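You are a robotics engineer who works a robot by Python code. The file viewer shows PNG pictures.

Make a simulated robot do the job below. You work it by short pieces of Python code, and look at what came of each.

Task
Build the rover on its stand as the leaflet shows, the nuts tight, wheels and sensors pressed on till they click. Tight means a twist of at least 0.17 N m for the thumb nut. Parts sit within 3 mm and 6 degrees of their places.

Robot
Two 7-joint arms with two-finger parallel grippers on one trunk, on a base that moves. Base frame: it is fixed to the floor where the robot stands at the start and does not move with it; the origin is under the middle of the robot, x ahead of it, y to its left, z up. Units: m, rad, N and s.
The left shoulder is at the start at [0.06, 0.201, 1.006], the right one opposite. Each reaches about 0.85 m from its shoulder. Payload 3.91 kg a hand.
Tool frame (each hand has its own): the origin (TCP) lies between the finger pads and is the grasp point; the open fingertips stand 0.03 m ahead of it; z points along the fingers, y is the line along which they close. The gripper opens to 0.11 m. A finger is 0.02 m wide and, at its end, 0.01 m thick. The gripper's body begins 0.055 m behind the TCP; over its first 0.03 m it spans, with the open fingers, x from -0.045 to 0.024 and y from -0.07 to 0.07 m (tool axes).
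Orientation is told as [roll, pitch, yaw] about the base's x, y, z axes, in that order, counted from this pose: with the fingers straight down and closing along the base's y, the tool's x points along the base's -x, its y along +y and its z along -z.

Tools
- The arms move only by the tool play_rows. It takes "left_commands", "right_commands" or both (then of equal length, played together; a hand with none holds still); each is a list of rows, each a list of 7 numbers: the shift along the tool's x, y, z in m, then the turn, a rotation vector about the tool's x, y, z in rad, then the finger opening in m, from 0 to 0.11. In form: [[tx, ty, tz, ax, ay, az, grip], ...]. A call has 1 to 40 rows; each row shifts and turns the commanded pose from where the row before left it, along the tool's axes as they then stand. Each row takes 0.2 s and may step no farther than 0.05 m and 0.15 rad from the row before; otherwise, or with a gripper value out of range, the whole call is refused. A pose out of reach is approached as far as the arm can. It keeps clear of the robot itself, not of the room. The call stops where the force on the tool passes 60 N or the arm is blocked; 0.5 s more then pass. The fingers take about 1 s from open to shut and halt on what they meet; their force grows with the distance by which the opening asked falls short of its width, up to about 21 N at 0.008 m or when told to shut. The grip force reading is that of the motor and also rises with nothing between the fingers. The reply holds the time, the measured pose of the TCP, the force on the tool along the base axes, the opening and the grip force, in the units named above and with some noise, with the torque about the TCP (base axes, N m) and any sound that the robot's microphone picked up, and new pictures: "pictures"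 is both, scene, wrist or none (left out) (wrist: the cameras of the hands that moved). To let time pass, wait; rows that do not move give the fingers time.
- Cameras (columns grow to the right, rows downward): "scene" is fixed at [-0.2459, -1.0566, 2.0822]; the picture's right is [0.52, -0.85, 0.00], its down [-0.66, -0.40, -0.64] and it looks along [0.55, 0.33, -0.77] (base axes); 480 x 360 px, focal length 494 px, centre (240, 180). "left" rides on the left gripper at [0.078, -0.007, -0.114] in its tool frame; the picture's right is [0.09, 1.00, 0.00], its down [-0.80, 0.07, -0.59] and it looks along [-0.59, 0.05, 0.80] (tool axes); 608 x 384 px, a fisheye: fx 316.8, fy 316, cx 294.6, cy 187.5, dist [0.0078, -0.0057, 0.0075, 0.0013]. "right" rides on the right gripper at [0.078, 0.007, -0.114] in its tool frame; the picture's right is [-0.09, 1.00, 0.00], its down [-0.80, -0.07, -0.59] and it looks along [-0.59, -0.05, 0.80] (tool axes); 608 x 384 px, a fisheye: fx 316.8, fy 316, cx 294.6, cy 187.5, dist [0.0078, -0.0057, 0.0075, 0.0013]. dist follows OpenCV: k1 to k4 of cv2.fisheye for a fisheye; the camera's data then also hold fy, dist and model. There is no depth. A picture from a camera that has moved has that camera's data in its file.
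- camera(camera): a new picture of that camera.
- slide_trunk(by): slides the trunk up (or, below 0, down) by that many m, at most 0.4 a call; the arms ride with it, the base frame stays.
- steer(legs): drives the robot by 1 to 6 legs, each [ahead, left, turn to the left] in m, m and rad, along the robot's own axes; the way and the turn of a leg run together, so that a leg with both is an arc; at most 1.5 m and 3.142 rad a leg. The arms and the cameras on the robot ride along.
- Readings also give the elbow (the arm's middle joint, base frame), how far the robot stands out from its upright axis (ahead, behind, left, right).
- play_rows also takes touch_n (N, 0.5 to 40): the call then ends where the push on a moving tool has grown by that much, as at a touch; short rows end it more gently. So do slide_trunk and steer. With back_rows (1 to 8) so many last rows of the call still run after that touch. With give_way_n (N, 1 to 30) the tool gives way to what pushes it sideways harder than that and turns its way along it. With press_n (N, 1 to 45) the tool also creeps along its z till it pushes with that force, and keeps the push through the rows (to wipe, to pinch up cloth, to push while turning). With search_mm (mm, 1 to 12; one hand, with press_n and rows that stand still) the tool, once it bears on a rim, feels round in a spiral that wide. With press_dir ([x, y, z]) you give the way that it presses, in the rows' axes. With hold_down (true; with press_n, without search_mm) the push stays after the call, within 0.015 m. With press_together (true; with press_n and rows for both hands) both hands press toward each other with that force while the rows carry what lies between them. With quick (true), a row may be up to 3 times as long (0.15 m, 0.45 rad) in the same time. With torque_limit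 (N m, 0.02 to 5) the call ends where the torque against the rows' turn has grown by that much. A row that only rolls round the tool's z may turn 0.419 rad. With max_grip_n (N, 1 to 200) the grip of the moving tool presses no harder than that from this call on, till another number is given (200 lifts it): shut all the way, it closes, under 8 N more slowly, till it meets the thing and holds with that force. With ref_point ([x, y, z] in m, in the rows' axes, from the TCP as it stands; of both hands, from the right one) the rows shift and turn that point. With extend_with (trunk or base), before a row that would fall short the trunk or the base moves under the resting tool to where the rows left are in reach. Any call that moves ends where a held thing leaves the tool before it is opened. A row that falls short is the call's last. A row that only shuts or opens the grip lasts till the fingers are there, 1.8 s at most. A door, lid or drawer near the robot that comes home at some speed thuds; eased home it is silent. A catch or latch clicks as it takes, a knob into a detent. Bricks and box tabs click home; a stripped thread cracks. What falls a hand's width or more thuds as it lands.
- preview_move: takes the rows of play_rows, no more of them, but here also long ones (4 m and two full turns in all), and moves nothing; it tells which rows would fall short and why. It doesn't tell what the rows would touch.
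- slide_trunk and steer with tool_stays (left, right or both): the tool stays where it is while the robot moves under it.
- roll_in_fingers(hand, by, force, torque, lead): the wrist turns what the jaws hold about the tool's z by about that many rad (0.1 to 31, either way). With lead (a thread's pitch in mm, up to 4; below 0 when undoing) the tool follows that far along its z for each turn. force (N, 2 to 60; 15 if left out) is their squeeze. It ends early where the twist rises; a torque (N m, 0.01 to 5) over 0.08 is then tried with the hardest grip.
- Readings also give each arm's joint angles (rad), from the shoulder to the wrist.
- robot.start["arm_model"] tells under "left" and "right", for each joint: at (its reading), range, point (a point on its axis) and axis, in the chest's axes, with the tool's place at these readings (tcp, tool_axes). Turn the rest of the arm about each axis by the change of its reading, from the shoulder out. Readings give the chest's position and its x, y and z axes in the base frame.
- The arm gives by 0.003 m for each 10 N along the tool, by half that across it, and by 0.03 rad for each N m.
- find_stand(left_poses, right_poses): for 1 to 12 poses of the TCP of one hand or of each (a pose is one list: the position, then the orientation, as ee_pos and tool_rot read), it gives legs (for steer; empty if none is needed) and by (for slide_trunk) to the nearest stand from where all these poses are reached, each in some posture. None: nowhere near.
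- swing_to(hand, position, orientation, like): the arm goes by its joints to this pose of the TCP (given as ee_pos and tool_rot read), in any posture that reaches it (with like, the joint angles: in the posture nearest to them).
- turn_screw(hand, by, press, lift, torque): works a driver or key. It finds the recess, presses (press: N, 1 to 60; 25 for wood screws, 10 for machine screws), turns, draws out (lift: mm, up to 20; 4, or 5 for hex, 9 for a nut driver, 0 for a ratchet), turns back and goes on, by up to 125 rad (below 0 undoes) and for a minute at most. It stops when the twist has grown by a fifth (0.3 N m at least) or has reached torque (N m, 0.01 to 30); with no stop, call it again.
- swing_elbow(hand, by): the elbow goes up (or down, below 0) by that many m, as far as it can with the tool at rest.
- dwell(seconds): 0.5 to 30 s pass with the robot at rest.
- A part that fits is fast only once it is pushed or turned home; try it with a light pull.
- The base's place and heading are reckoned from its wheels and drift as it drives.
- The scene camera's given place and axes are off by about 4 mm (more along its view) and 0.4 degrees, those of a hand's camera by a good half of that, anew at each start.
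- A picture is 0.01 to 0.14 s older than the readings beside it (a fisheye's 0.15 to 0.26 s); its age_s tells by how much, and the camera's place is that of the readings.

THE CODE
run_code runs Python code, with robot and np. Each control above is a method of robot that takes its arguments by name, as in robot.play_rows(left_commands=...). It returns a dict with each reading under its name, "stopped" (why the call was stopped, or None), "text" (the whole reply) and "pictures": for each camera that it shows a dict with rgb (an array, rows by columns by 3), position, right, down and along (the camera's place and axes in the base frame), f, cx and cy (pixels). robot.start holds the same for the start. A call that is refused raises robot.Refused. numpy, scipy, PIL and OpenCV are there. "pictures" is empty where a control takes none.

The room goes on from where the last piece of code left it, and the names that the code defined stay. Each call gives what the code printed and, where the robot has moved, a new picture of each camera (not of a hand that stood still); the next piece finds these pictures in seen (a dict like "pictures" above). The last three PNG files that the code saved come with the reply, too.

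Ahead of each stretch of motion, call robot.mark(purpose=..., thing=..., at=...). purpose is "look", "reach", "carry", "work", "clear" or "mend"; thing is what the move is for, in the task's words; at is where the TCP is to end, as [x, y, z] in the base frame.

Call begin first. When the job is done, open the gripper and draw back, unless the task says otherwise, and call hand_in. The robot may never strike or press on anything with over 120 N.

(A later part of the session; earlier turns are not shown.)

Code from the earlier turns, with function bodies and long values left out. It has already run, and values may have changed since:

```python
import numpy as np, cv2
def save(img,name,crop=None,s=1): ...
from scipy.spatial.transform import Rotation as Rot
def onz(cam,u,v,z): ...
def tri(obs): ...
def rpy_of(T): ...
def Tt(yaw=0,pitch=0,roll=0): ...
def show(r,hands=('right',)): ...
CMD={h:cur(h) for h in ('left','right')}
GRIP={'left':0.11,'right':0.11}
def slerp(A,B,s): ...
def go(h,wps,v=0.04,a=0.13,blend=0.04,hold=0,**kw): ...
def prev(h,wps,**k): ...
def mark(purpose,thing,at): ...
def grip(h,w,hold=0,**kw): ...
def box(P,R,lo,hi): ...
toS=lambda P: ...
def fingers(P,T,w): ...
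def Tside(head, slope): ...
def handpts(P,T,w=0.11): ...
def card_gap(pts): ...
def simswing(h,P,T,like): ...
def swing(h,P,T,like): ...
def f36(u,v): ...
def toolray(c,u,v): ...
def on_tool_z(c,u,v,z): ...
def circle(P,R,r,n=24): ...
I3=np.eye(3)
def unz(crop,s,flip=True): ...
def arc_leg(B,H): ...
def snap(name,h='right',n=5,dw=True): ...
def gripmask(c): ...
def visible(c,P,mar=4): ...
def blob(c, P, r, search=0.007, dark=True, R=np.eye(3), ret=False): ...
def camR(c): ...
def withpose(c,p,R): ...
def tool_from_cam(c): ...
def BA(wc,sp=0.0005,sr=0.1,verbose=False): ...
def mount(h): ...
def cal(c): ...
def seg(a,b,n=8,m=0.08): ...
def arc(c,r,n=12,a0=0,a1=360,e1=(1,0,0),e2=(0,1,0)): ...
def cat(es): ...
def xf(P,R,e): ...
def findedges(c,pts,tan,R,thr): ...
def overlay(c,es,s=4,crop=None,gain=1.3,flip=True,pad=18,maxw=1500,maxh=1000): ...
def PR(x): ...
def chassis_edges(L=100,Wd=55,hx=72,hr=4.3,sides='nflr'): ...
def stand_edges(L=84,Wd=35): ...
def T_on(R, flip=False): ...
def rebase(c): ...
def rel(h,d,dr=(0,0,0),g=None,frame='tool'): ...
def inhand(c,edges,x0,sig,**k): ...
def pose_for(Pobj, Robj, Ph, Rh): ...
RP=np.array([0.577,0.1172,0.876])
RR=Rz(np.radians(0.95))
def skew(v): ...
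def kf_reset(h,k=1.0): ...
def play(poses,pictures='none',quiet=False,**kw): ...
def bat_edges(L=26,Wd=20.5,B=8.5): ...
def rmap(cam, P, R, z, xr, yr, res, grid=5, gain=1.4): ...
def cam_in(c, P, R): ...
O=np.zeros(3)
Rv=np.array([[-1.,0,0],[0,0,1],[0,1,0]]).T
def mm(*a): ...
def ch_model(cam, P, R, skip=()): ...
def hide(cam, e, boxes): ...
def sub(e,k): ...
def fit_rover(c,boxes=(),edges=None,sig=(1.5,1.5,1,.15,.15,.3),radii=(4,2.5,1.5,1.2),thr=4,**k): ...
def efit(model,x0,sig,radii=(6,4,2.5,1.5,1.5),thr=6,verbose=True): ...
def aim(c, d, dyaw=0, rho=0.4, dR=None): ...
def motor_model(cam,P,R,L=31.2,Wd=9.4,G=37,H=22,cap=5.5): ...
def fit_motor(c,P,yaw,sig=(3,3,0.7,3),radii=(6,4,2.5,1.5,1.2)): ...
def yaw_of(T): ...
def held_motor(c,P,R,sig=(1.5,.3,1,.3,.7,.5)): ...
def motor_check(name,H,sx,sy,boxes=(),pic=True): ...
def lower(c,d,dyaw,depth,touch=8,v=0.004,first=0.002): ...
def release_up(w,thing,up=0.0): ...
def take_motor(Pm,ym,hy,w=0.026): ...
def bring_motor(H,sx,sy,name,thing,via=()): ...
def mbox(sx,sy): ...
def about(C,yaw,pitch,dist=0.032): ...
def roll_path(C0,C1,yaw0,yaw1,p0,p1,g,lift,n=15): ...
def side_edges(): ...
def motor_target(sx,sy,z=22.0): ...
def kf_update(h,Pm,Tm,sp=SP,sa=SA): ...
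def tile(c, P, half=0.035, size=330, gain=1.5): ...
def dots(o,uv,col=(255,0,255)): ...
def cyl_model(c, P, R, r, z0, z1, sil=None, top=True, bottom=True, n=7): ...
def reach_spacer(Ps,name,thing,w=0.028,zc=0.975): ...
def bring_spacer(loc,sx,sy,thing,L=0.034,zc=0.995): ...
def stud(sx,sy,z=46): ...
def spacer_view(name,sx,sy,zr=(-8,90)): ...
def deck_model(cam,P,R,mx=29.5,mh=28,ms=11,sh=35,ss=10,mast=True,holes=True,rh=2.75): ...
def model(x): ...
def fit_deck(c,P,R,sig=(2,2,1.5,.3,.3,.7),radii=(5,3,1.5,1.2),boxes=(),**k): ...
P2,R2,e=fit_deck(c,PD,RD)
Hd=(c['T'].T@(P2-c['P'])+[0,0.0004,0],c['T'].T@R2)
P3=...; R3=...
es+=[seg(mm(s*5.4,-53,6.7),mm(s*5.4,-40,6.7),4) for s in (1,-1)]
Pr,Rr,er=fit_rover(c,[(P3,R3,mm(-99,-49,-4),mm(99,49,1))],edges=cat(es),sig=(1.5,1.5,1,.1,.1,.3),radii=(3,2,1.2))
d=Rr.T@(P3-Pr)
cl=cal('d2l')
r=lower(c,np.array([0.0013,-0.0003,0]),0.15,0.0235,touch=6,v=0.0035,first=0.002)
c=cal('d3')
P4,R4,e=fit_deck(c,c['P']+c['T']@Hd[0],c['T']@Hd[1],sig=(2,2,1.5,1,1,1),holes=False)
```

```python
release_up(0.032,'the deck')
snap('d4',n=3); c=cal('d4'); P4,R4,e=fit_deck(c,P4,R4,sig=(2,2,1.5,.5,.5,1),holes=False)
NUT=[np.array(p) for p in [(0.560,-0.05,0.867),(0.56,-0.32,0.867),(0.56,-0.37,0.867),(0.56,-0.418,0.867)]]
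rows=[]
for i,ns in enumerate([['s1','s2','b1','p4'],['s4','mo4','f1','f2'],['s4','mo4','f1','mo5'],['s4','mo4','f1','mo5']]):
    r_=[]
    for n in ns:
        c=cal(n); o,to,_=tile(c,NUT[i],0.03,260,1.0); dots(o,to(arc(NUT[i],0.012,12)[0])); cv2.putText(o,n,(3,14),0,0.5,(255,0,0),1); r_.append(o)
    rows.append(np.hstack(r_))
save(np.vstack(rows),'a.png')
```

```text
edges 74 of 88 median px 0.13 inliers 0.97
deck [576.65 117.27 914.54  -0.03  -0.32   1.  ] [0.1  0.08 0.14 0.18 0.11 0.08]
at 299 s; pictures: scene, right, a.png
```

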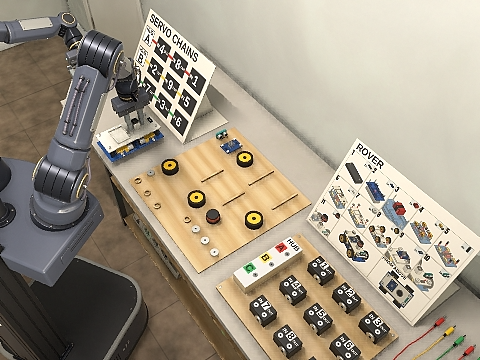

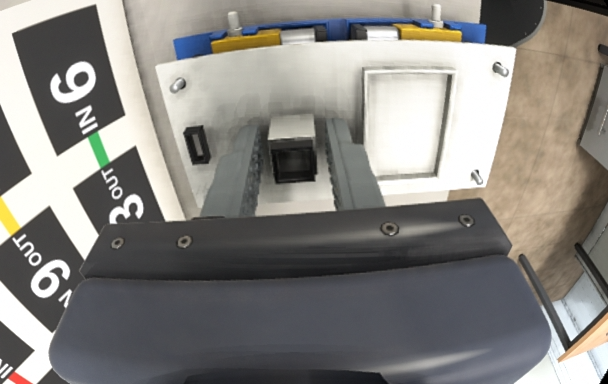

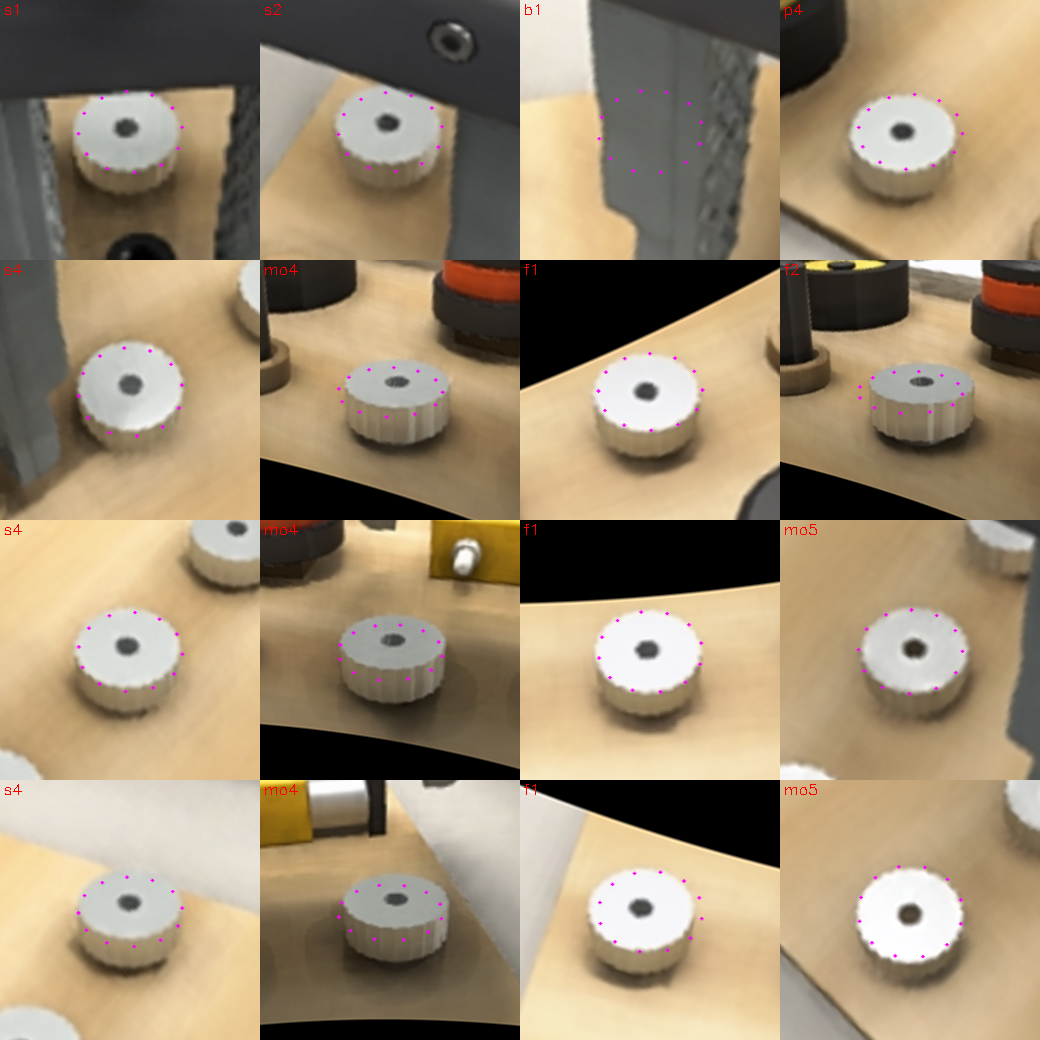

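```python
NUT2=[]
for i,ns in enumerate([['s1','s2','p4','sp2b','sp3b','sp4b'],['s4','f1','s3'],['s4','f1','mo5'],['s4','f1','mo5']]):
    o_=[]
    for n in ns:
        c=cal(n)
        if not visible(c,NUT[i][None],0)[0]: continue
        uv=blob(c,NUT[i]+[0,0,0.0005],0.0025,0.005); o_.append((c,uv[0],uv[1]))
    P,res=tri(o_); NUT2.append(P); print(P.round(4),res)
ims=[]
for n,i in (('f2',1),('mo4',2)):
    c=cal(n); uv=blob(c,NUT2[i]+[0.002,0,0.001],0.0025,0.005); Pn=onz(c,*uv,NUT2[i][2]+0.001); 
    o,to,_=tile(c,Pn-[0,0,0.005],0.018,600,1.5)
    dots(o,to(arc(Pn,0.012,24)[0])); dots(o,to(arc(Pn-[0,0,0.009],0.012,24)[0]),(0,255,0)); dots(o,to(arc(Pn-[0,0,0.012],0.009,24)[0]),(255,0,0)); ims.append(o)
save(np.hstack(ims),'a.png')
cd=cal('d4'); save(np.hstack([rmap(cd,P4,R4,7,(65,105),(-50,50),0.1,gain=1.0),rmap(cal('d1'),P2,R2,7,(65,105),(-50,50),0.1,gain=1.0),rmap(cal('d1'),P2,R2,0,(65,105),(-50,50),0.1,gain=1.0)]),'b.png')
```

```text
[ 0.5611 -0.0488  0.8676] [array([0.4, 1. ]), array([-0. , -0.3]), array([-0.7,  0.2]), array([ 0.6, -0.1]), array([-0.4, -0.6])]
[ 0.5609 -0.3209  0.8677] [array([-0.3,  0.1]), array([0.9, 0.6]), array([-0.6, -0.4])]
[ 0.5609 -0.3702  0.8681] [array([-0.5,  0.2]), array([1. , 0.2]), array([ 0.2, -0.5])]
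[ 0.561  -0.4195  0.8682] [array([-0.4,  0.3]), array([0.9, 0.2]), array([ 0.3, -0.5])]
at 299 s; pictures: a.png, b.png
```

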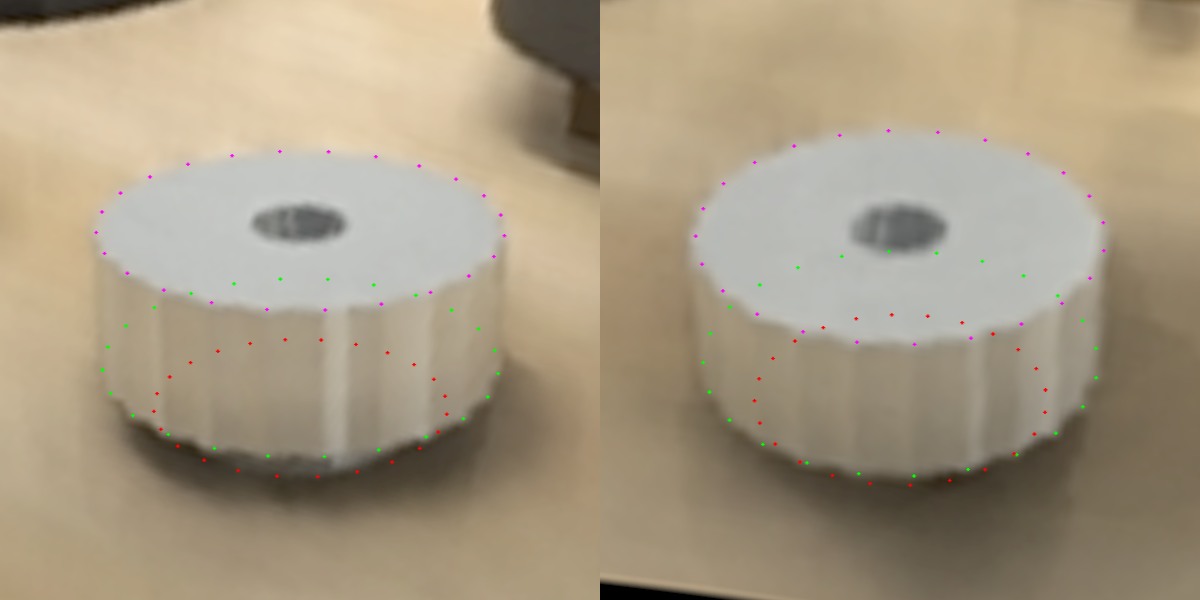

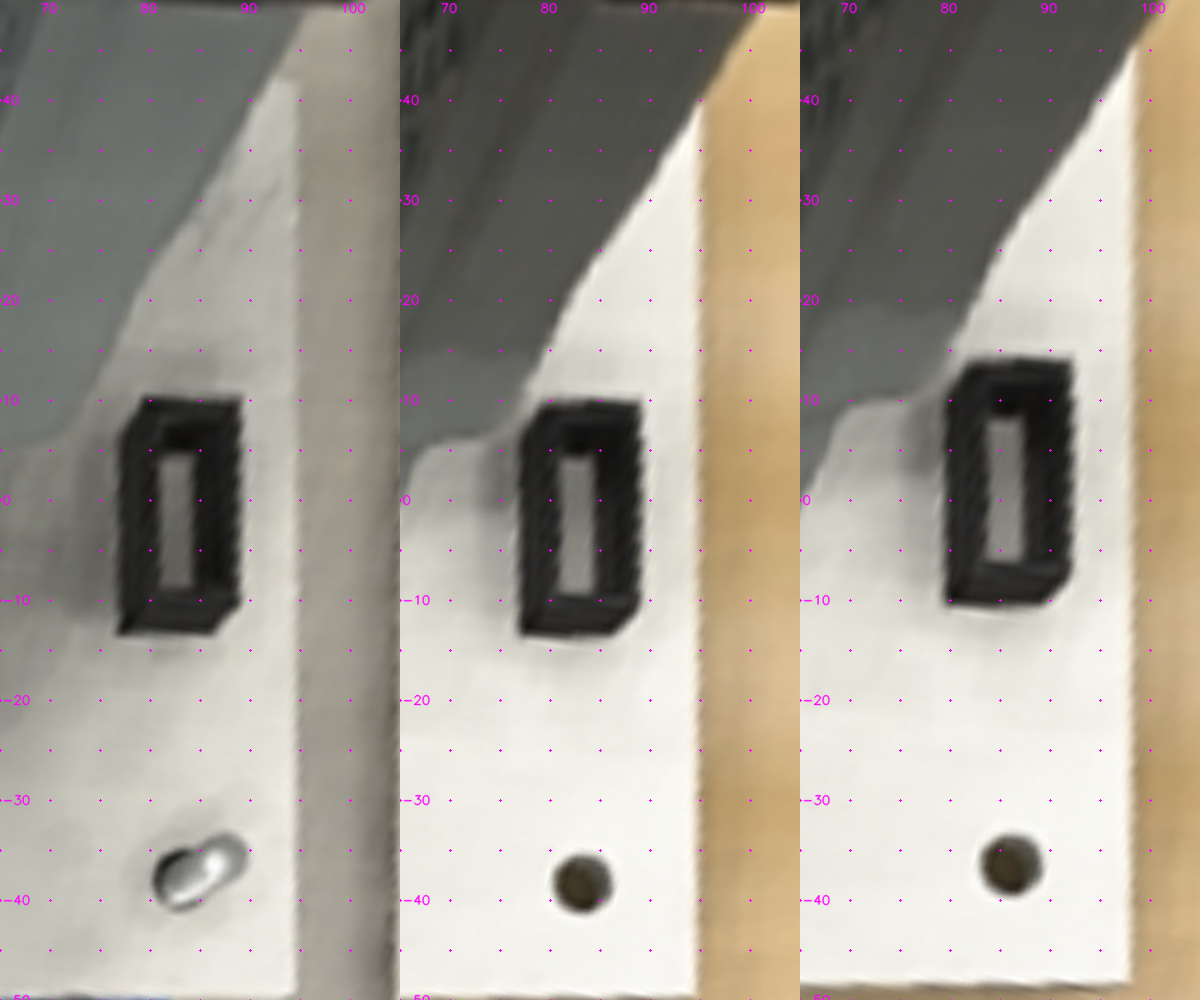

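```python
def nut_edges(c,P,R,sil=True):
    cp=R.T@(c['position']-P); a=np.degrees(np.arctan2(cp[1],cp[0]))
    return cat([arc(O,0.0119,20),arc(O,0.00265,10),arc(mm(0,0,-9.6),0.0119,9,a-60,a+60)])
def fit_nut(c,P,sig=(2,2,1),R=I3):
    uv,Q,con,rr,_=blob(c,P,0.0026,0.005,ret=True); e=nut_edges(c,Q,R)
    x,sd=efit(lambda x:[(c,xf(np.array(x)*1e-3,R,e))],Q*1e3,sig,radii=(2,1.5,1.2),thr=4); Q2=x*1e-3
    print('nut bore',(Q*1e3).round(1),'contrast',round(float(con)),'fit',x.round(2),sd.round(2),'in tool',(c['T'].T@(Q-c['P'])*1e3).round(2),(c['T'].T@(Q2-c['P'])*1e3).round(2)); return Q,Q2,con,xf(Q2,R,e)
def reach_nut(Pn,name,thing,depth=0.0085,zc=0.985,yaw=0,w=0.038):
    Pg=np.array([Pn[0],Pn[1],Pn[2]-depth+0.031]); P,T=CMD['right']; mark('reach',thing,Pg); Tg=Tt(yaw)
    go('right',[([P[0],P[1],zc],None,None),([Pg[0],Pg[1],0.955],Tg,w),(Pg,Tg)],v=0.036,a=0.14,blend=0.02)
    snap(name,n=3); c=cal(name); Q,Q2,con,e=fit_nut(c,Pn); save(overlay(c,[e],7,crop=(225,95,365,205),gain=1.0),'a.png'); return c,Q,Q2,con
c,Q,Q2,con=reach_nut(NUT2[0],'k1','the first thumb nut',zc=1.012)
```

```text
right aim [ 0.5611 -0.0488  0.8901] err mm [0.3 1.1 1. ] deg [-0.11 -0.    0.11]
right P [ 0.5614 -0.0477  0.8911] rpy [-0.1  0.   0.1] F [ 0.2 -0.2 -0.2] M [0.01 0.01 0.02] w 0.0375 g 0.1 q [-0.14  0.52 -0.45  2.24 -0.36  0.35  0.62]
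t 303.1 ["right joints allow a turn about the tool's z of: [3.84, -4.363]"]
edges 35 of 39 median px 0.23 inliers 0.94
nut bore [561.4 -49.  867.6] contrast 62 fit [561.09 -48.92 868.21] [0.36 0.1  0.65] in tool [ 0.05 -0.84 23.74] [ 0.39 -0.8  23.1 ]
at 304 s; pictures: scene, right, a.png
```

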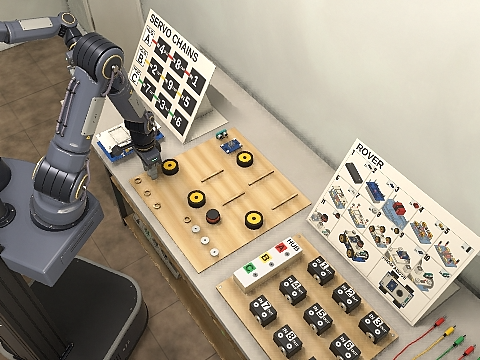

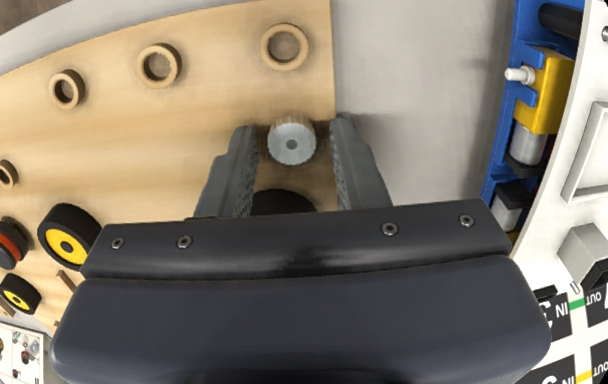

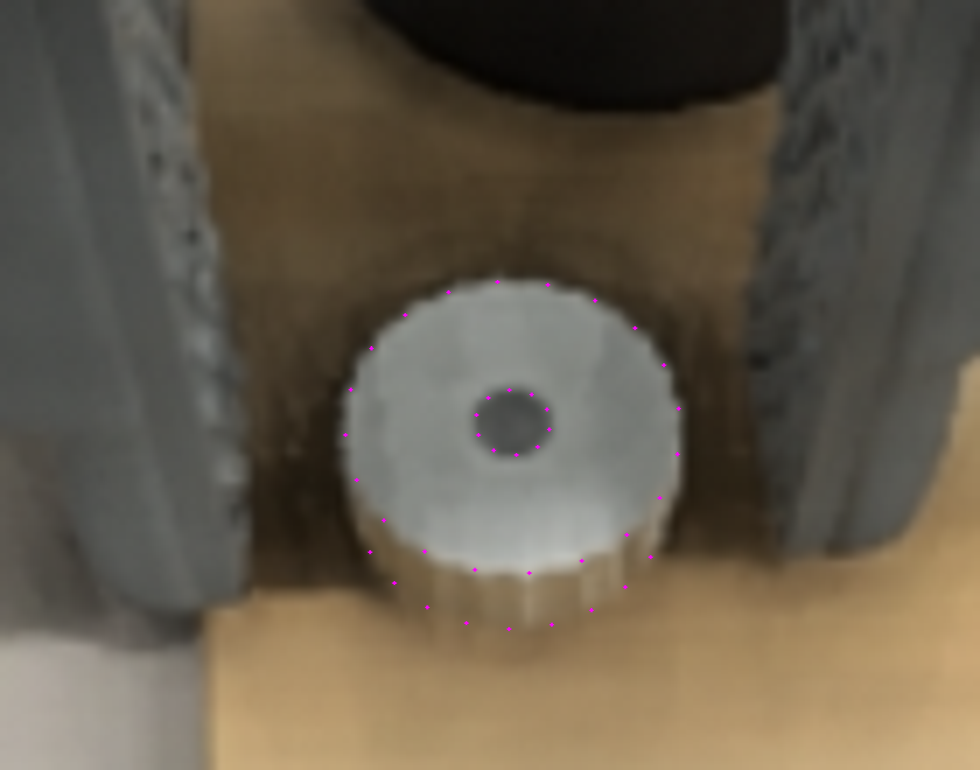

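```python
def bring_nut(loc,sx,sy,thing,zc=0.988,yaw=0,gap=0.004):
    r=grip('right',0.0,quiet=True); print('width',r['right_width'])
    if not 0.021<r['right_width']<0.026: return False
    S=stud(sx,sy,49)+[-0.0005,0.0,0]; Tp=Tt(yaw); Pp=S+[0,0,gap]-Tp@np.array([loc[0],0,loc[2]+0.012]); P,T=CMD['right']; mark('carry',thing,Pp-[0,0,0.008])
    go('right',[([P[0],P[1],zc],None,None),([Pp[0],Pp[1],zc],Tp),(Pp,Tp)],v=0.036,blend=0.025); return True
def nut_view(name,sx,sy,loc,zr=(20,85)):
    snap(name); snap(name+'l','left',dw=False); c=cal(name)
    Q,Q2,con,e=fit_nut(c,c['P']+c['T']@np.array([loc[0],0,loc[2]]),sig=(1,1,.4))
    Pd,Rd=RP+RR@mm(0,0,38),RR
    bx=[(Q2,I3,mm(-13,-13,-13),mm(13,13,1)),(Pd,Rd,mm(18,-12,0),mm(42,12,34))]
    Pd,Rd,ed=fit_deck(c,Pd,Rd,sig=(1.5,1.5,1,.15,.15,.25),radii=(4,2.5,1.5,1.2),boxes=bx,holes=False)
    d=Rd.T@(Q2-Pd)-mm(sx*86,sy*36,12); print('nut off its place by',(d*1e3).round(2))
    save(overlay(c,[e,ed],4.2,crop=(130,10,470,220),gain=1.0),'a.png')
    save(rmap(cam_in(cal(name+'l'),RP,RR),O,Rv,36*sy,(-sx*86-35,-sx*86+35),zr,0.09,gain=1.1),'c.png'); return c,d
locn=c['T'].T@(Q2-c['P'])
if bring_nut(locn,-1,1,'the first thumb nut'):
    c,d=nut_view('k1a',-1,1,locn)
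```

```text
width 0.0228
right aim [0.4903 0.1518 0.9641] err mm [-0.7 -1.9  0.7] deg [ 0.   -0.11  0.11]
right P [0.4896 0.1498 0.9648] rpy [ 0.  -0.1  0.1] F [ 0.6 -0.4  0.1] M [0.   0.   0.01] w 0.0228 g 21.1 q [-0.66  0.6  -0.27  2.02 -0.26  0.7   1.18]
t 307.6 ["right joints allow a turn about the tool's z of: [2.967, -4.887]"]
edges 23 of 39 median px 0.31 inliers 0.91
nut bore [488.7 149.6 941.6] contrast 61 fit [488.76 149.62 941.55] [0.22 0.14 0.37] in tool [ 0.82 -0.08 23.1 ] [ 0.73 -0.07 23.13]
edges 16 of 68 median px 0.08 inliers 1.0
deck [575.13 116.62 913.82  -0.02  -0.01   1.07] [0.38 0.58 0.92 0.15 0.15 0.19]
nut off its place by [ 0.27 -1.41 15.75]
at 308 s; pictures: scene, right, a.png, c.png
```

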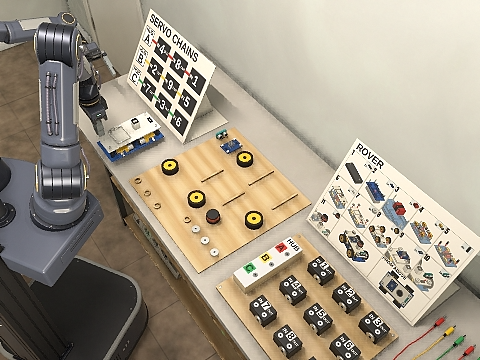

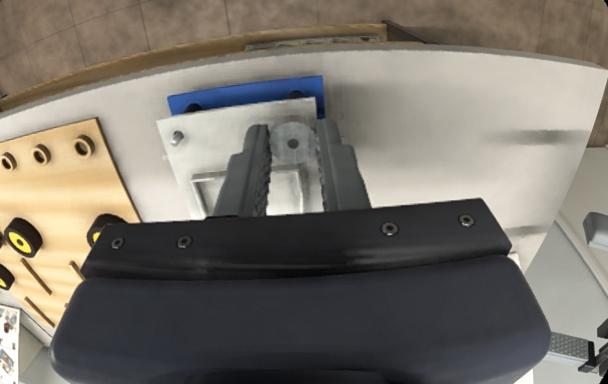

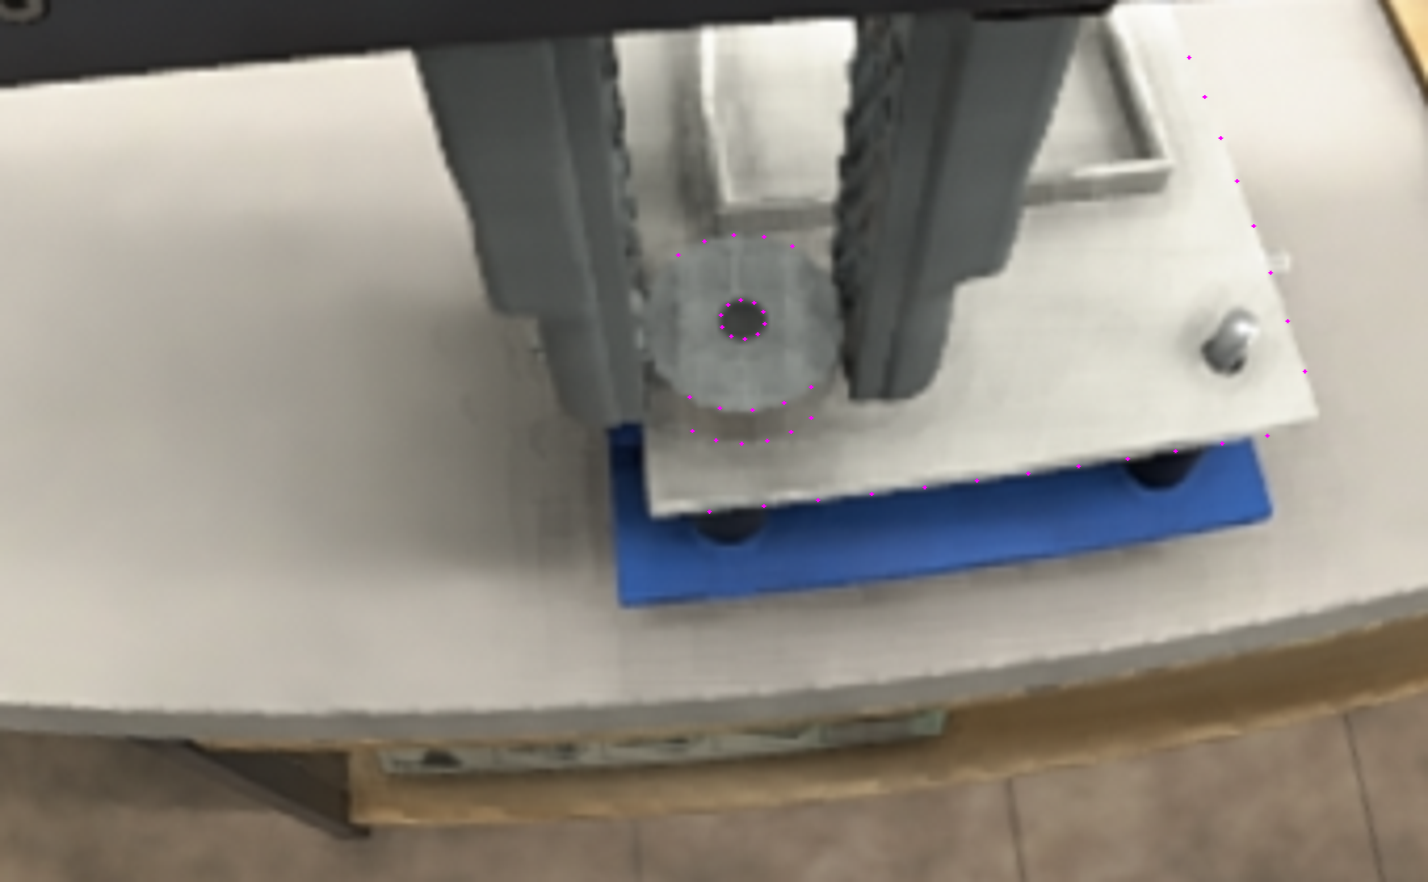

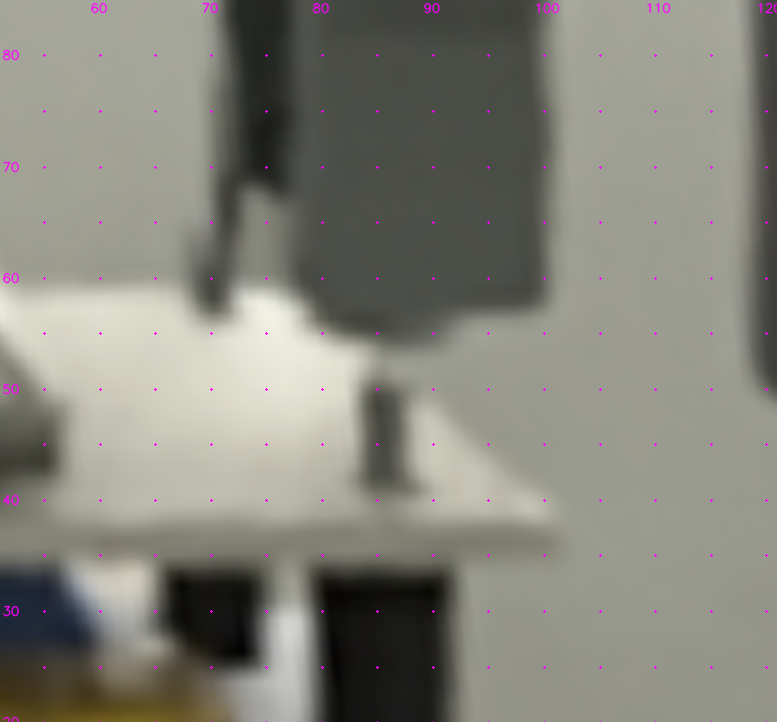

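```python
def rover_edges2(c):
    cp=RR.T@(c['position']-RP)*1e3; es=[]
    for s in (1,-1):
        es.append(seg(mm(s*100,-55,-3*(s*cp[0]>100)),mm(s*100,55,-3*(s*cp[0]>100)),18,.04))
        for sy in (1,-1):
            es.append(seg(mm(s*76,sy*55,-3*(sy*cp[1]>55)),mm(s*100,sy*55,-3*(sy*cp[1]>55)),8))
            a=np.degrees(np.arctan2(cp[1]-sy*36,cp[0]-s*86)); es.append(arc(mm(s*86,sy*36,0),0.006,7,a-75,a+75))
            es.append(seg(mm(s*7,sy*54.8,-3 if sy*cp[1]>55 else 6.7),mm(s*44,sy*54.8,-3 if sy*cp[1]>55 else 6.7),6))
    return cat(es)
DECKBOX=lambda:(RP,RR,mm(-99,-49,34),mm(99,49,39))
def nut_off(c,Q2,sx,sy,pic=True,e=None):
    Pr,Rr,er=fit_rover(c,[DECKBOX(),(Q2,I3,mm(-13,-13,-13),mm(13,13,1))],edges=rover_edges2(c),sig=(1.5,1.5,.7,.1,.1,.2),radii=(4,2.5,1.5,1.2))
    d=Rr.T@(Q2-Pr)-mm(sx*86,sy*36,50); print('nut off its place by',(d*1e3).round(2))
    if pic: save(overlay(c,[er]+([e] if e else []),4.2,crop=(130,10,470,220),gain=1.2),'a.png')
    return d
Q,Q2,con,e=fit_nut(c,c['P']+c['T']@np.array([locn[0],0,locn[2]]),sig=(1,1,.4))
d=nut_off(c,Q2,-1,1,e=e)
```

```text
edges 23 of 39 median px 0.31 inliers 0.91
nut bore [488.7 149.6 941.6] contrast 61 fit [488.76 149.62 941.55] [0.22 0.14 0.37] in tool [ 0.82 -0.08 23.1 ] [ 0.73 -0.07 23.13]
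edges 42 of 64 median px 0.15 inliers 1.0
rover seen at [575.86 116.64 875.7    0.01  -0.01   0.89] +- [0.16 0.24 0.42 0.1  0.1  0.13]
nut off its place by [-0.57 -1.67 15.86]
at 308 s; pictures: a.png
```

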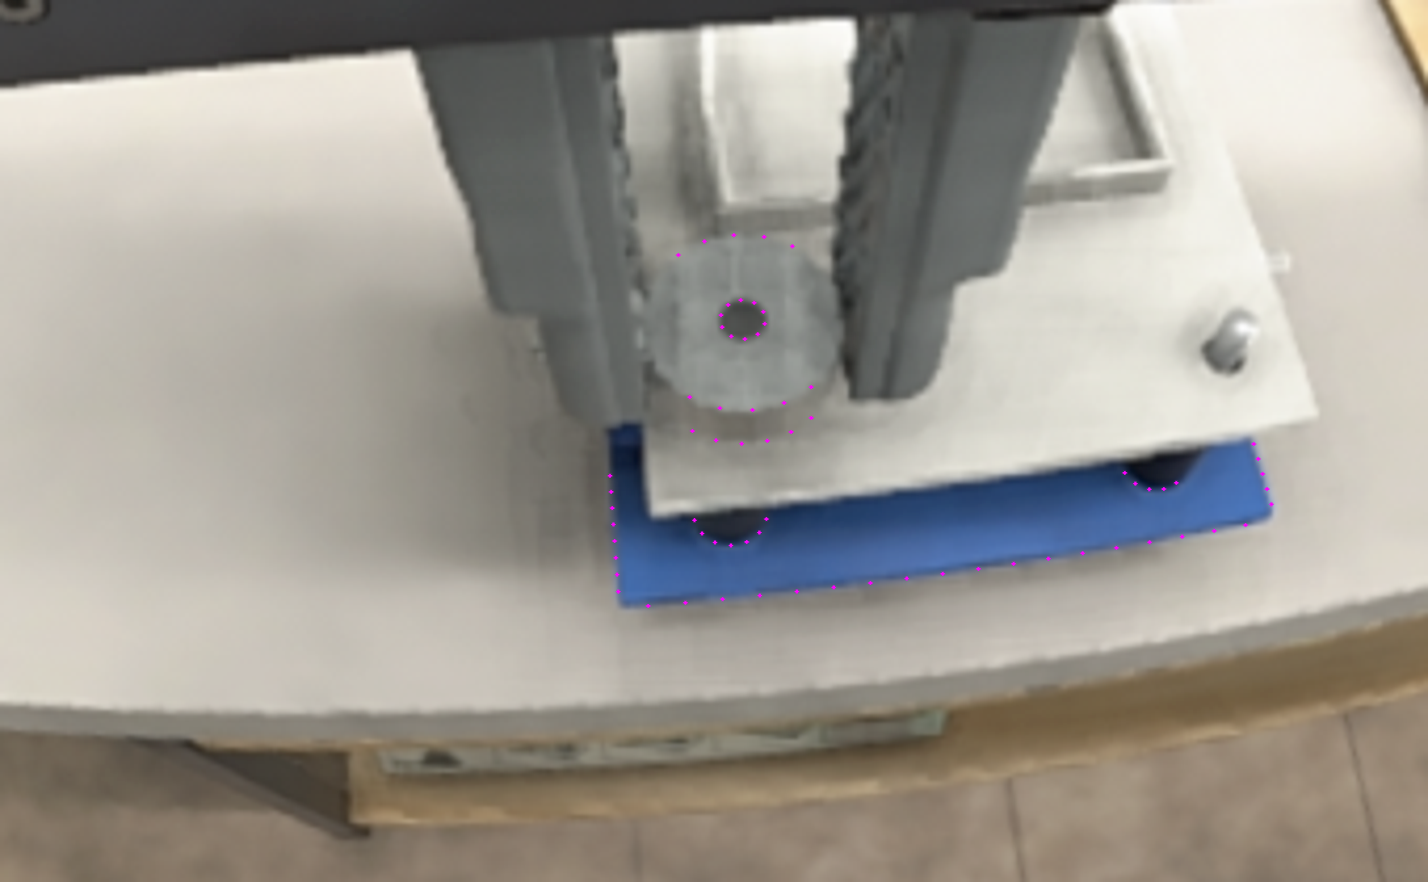

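```python
def nut_view(name,sx,sy,loc,zr=(20,85)):
    snap(name); snap(name+'l','left',dw=False); c=cal(name)
    Q,Q2,con,e=fit_nut(c,c['P']+c['T']@np.array([loc[0],0,loc[2]]),sig=(1,1,.4))
    d=nut_off(c,Q2,sx,sy,e=e)
    save(rmap(cam_in(cal(name+'l'),RP,RR),O,Rv,36*sy,(-sx*86-35,-sx*86+35),zr,0.09,gain=1.1),'c.png'); return c,d,Q2
r=lower(c,np.array([-0.0004,-0.0016,0]),0,0.015,touch=4,v=0.002,first=0.002)
c,d,Q2=nut_view('k1b',-1,1,locn)
```

```text
right aim [0.49   0.1518 0.9496] err mm [-0.2  0.1 10.5] deg [ 0.05 -0.05  0.04]
STOPPED: stopped in row 6 (right hand): the force on the tool changed by as much as was asked; the commanded pose now lies on the row's line, as far along as the tool got
right P [0.4898 0.152  0.9601] rpy [ 0.  -0.1  0.1] F [-0.4  0.  -0.1] M [-0.    0.01  0.03] w 0.0228 g 20.8 q [-0.66  0.62 -0.27  2.02 -0.26  0.69  1.18]
t 309.7 ["right joints allow a turn about the tool's z of: [2.967, -4.887]", "stopped in row 6 (right hand): the force on the tool changed by as much as was asked; the commanded pose now lies on the row's line, as far along as the tool got"]
edges 23 of 39 median px 0.28 inliers 0.87
nut bore [488.5 151.6 937. ] contrast 69 fit [488.5  151.63 937.04] [0.22 0.14 0.38] in tool [ 0.8  -0.08 23.1 ] [ 0.75 -0.07 23.1 ]
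edges 41 of 64 median px 0.12 inliers 1.0
rover seen at [576.39 117.27 876.06  -0.     0.     0.92] +- [0.16 0.24 0.42 0.1  0.1  0.13]
nut off its place by [-1.33 -0.23 10.97]
at 310 s; pictures: scene, right, a.png, c.png
```

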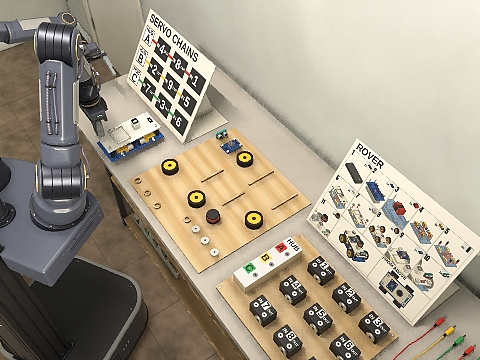

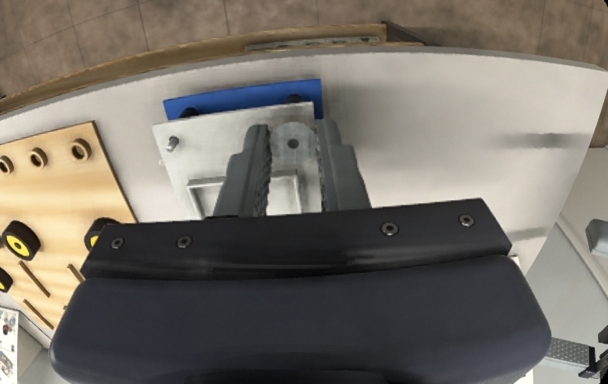

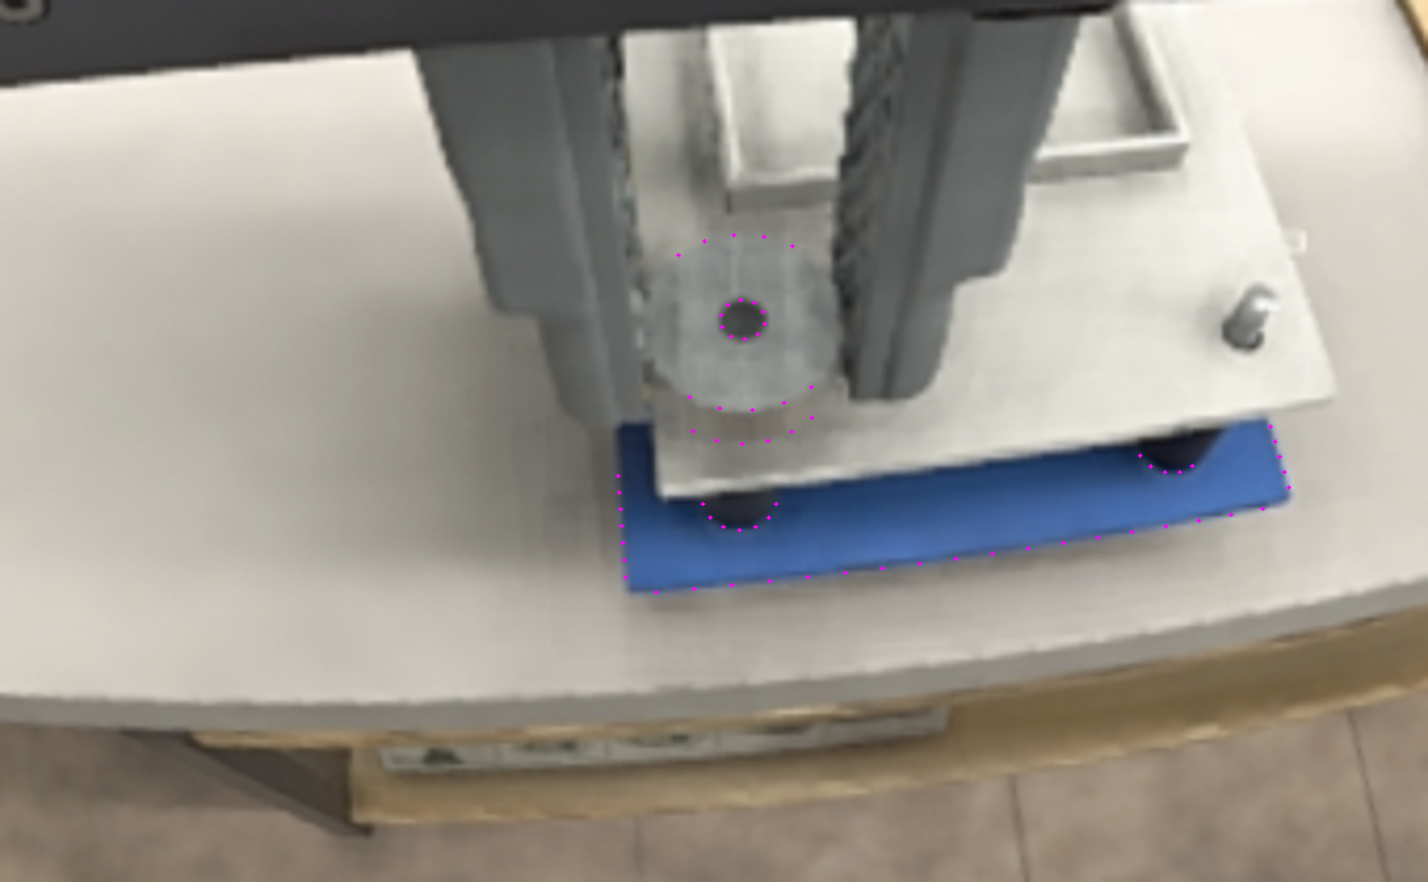

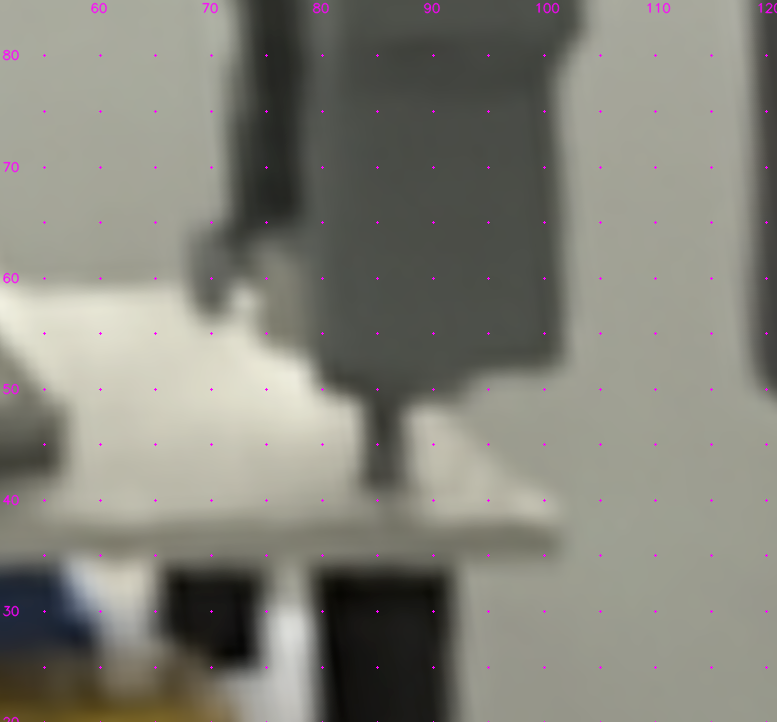

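```python
Pn,Tn=aim(c,RR@np.array([0.0011,0.0002,0]),0,rho=0.3)
r=go('right',[(Pn+[0,0,0.0002],Tn),(Pn+[0,0,-0.010],Tn)],v=0.0015,blend=0.0004,touch_n=4)
c,d,Q2=nut_view('k1c',-1,1,locn)
```

```text
right aim [0.4906 0.1519 0.9501] err mm [-0.6 -0.   4.3] deg [-0.01 -0.02  0.02]
STOPPED: stopped in row 8 (right hand): the force on the tool changed by as much as was asked; the commanded pose now lies on the row's line, as far along as the tool got
right P [0.4899 0.1519 0.9544] rpy [ 0.  -0.1  0.1] F [ 0.2  0.2 -1.2] M [ 0.03 -0.02 -0.01] w 0.0228 g 20.9 q [-0.66  0.63 -0.27  2.02 -0.26  0.67  1.18]
t 312.3 ["right joints allow a turn about the tool's z of: [2.967, -4.887]", "stopped in row 8 (right hand): the force on the tool changed by as much as was asked; the commanded pose now lies on the row's line, as far along as the tool got"]
edges 23 of 39 median px 0.21 inliers 0.91
nut bore [488.9 151.2 931.1] contrast 72 fit [488.92 151.2  931.06] [0.22 0.14 0.38] in tool [ 0.84 -0.09 23.1 ] [ 0.82 -0.1  23.16]
edges 42 of 64 median px 0.16 inliers 1.0
rover seen at [575.91 116.46 875.85   0.    -0.01   0.96] +- [0.16 0.24 0.41 0.1  0.1  0.13]
nut off its place by [-0.39  0.2   5.21]
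at 313 s; pictures: scene, right, a.png, c.png
```

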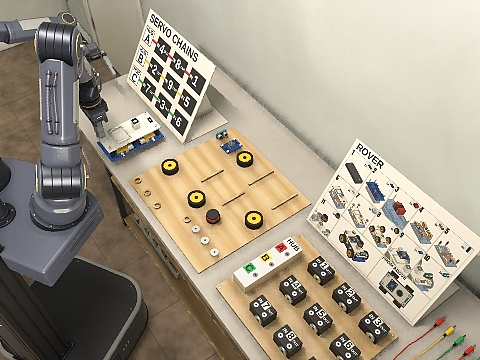

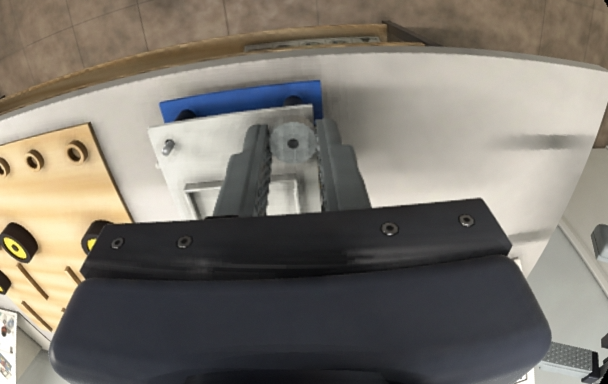

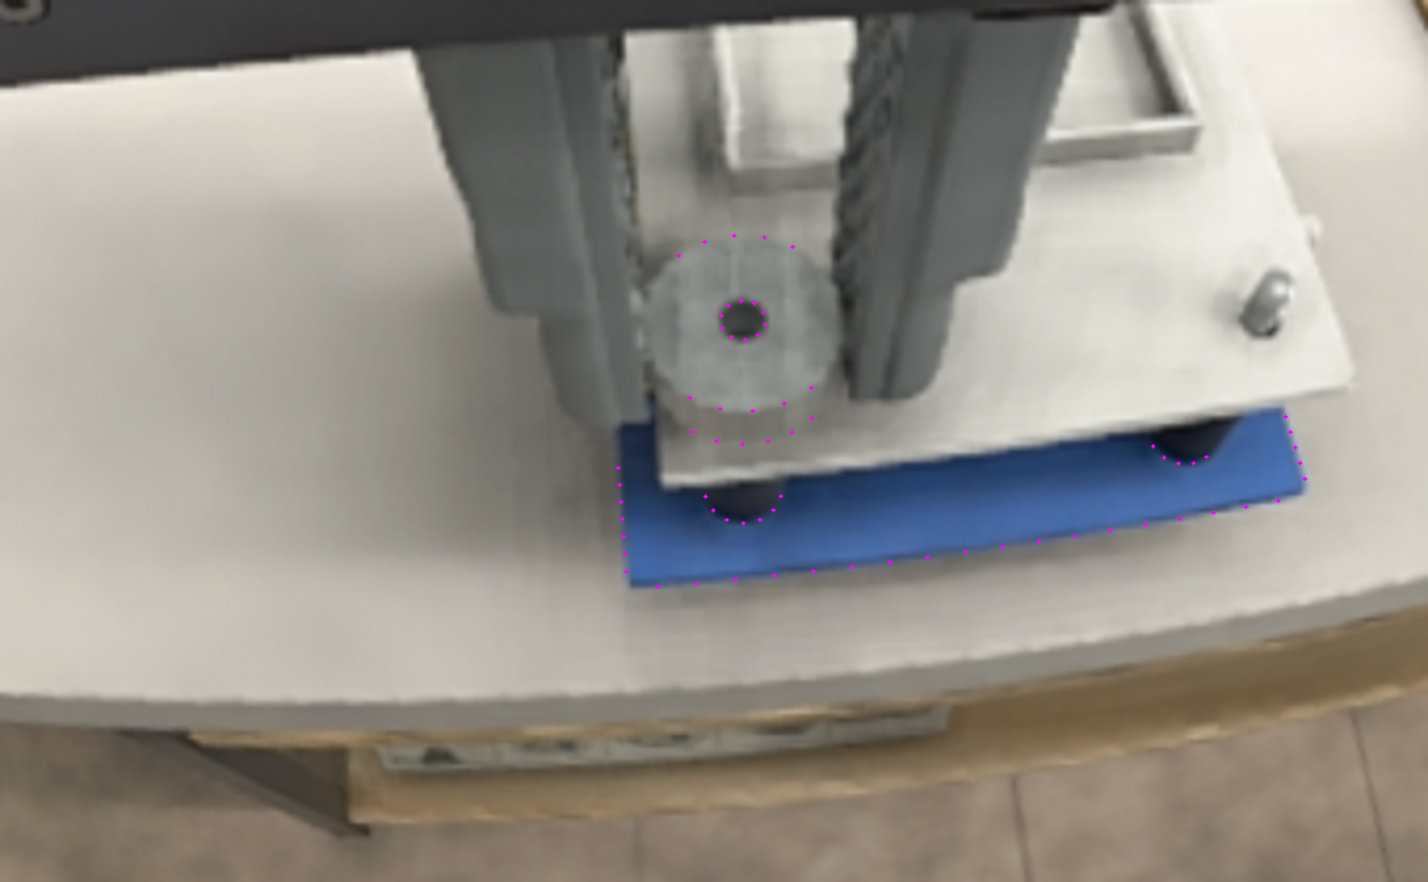

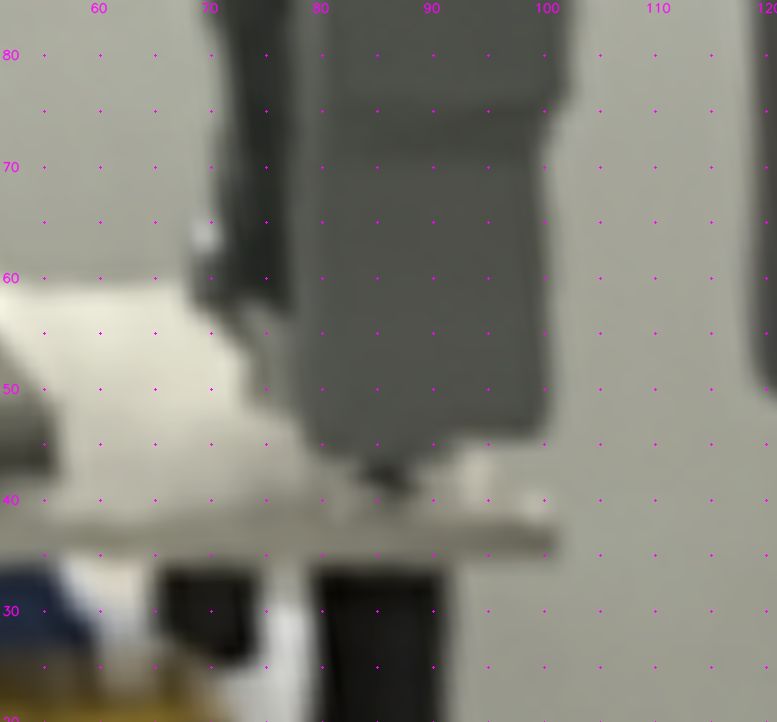

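```python
mark('work','the first thumb nut',CMD['right'][0]-[0,0,0.005])
r=robot.roll_in_fingers(hand='right',by=31,force=15,torque=0.25,lead=0.8); show(r); kf_reset('right'); GRIP['right']=r['right_width']
print(r['text'])
c,d,Q2=nut_view('k1d',-1,1,locn)
```

```text
right P [0.4899 0.1534 0.9527] rpy [   0.2   -0.2 -150.6] F [ 0.4  0.3 -0.4] M [ 0.01 -0.03  0.03] w 0.037 g 0.1 q [-1.23  0.98 -1.07  2.01  0.7   0.81  2.98]
t 372.1 ['fingers rolled: 18.326', 'strokes: 7']
clock: 372.1
left_ee_pos: [0.6637, 0.0859, 1.0119]
left_tool_rot: [-0.008, -1.048, -1.95]
left_wrist_force: [-0.4, -0.5, 0.0]
left_mean force: [-0.18, 0.2, -0.25]
left_moment: [0.02, 0.0, -0.03]
left_width: 0.1098
left_grip_force: 0.0
left_joint angles: [0.255, 1.169, 0.614, 0.963, 0.07, 1.532, -1.876]
left_elbow: [0.4409, 0.3287, 1.2036]
right_ee_pos: [0.5111, -0.0484, 0.9527]
right_tool_rot: [0.004, -0.004, -3.026]
right_wrist_force: [0.5, 0.1, -0.4]
right_mean force: [0.1, -0.53, -0.31]
right_moment: [0.0, -0.03, 0.03]
right_width: 0.037
right_grip_force: 0.1
right_joint angles: [-1.225, 0.979, -1.068, 2.007, 0.696, 0.813, 2.978]
right_elbow: [0.2857, -0.0342, 1.3769]
trunk travel left (down, up): [-0.551, 0.039]
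robot x, y, heading: [0.1269, -0.0398, 0.14]
stands out: [0.689, 0.287, 0.401, 0.293]
chest position: [0.1304, -0.0394, 1.1065]
chest axes: [[0.99, 0.1409, -0.0022], [-0.1409, 0.99, -0.0007], [0.0021, 0.001, 1.0]]
fingers rolled: 18.326
strokes: 7
edges 39 of 39 median px 0.26 inliers 0.9
nut bore [489.6 153.6 929.6] contrast 143 fit [489.67 153.6  929.44] [0.19 0.12 0.35] in tool [-0.09 -0.25 23.1 ] [-0.07 -0.19 23.32]
edges 12 of 30 median px 0.24 inliers 0.67
rover seen at [575.6  118.42 876.12   0.     0.     0.83] +- [0.55 0.32 0.69 0.1  0.1  0.19]
nut off its place by [0.59 0.42 3.31]
at 373 s; pictures: scene, right, a.png, c.png
```

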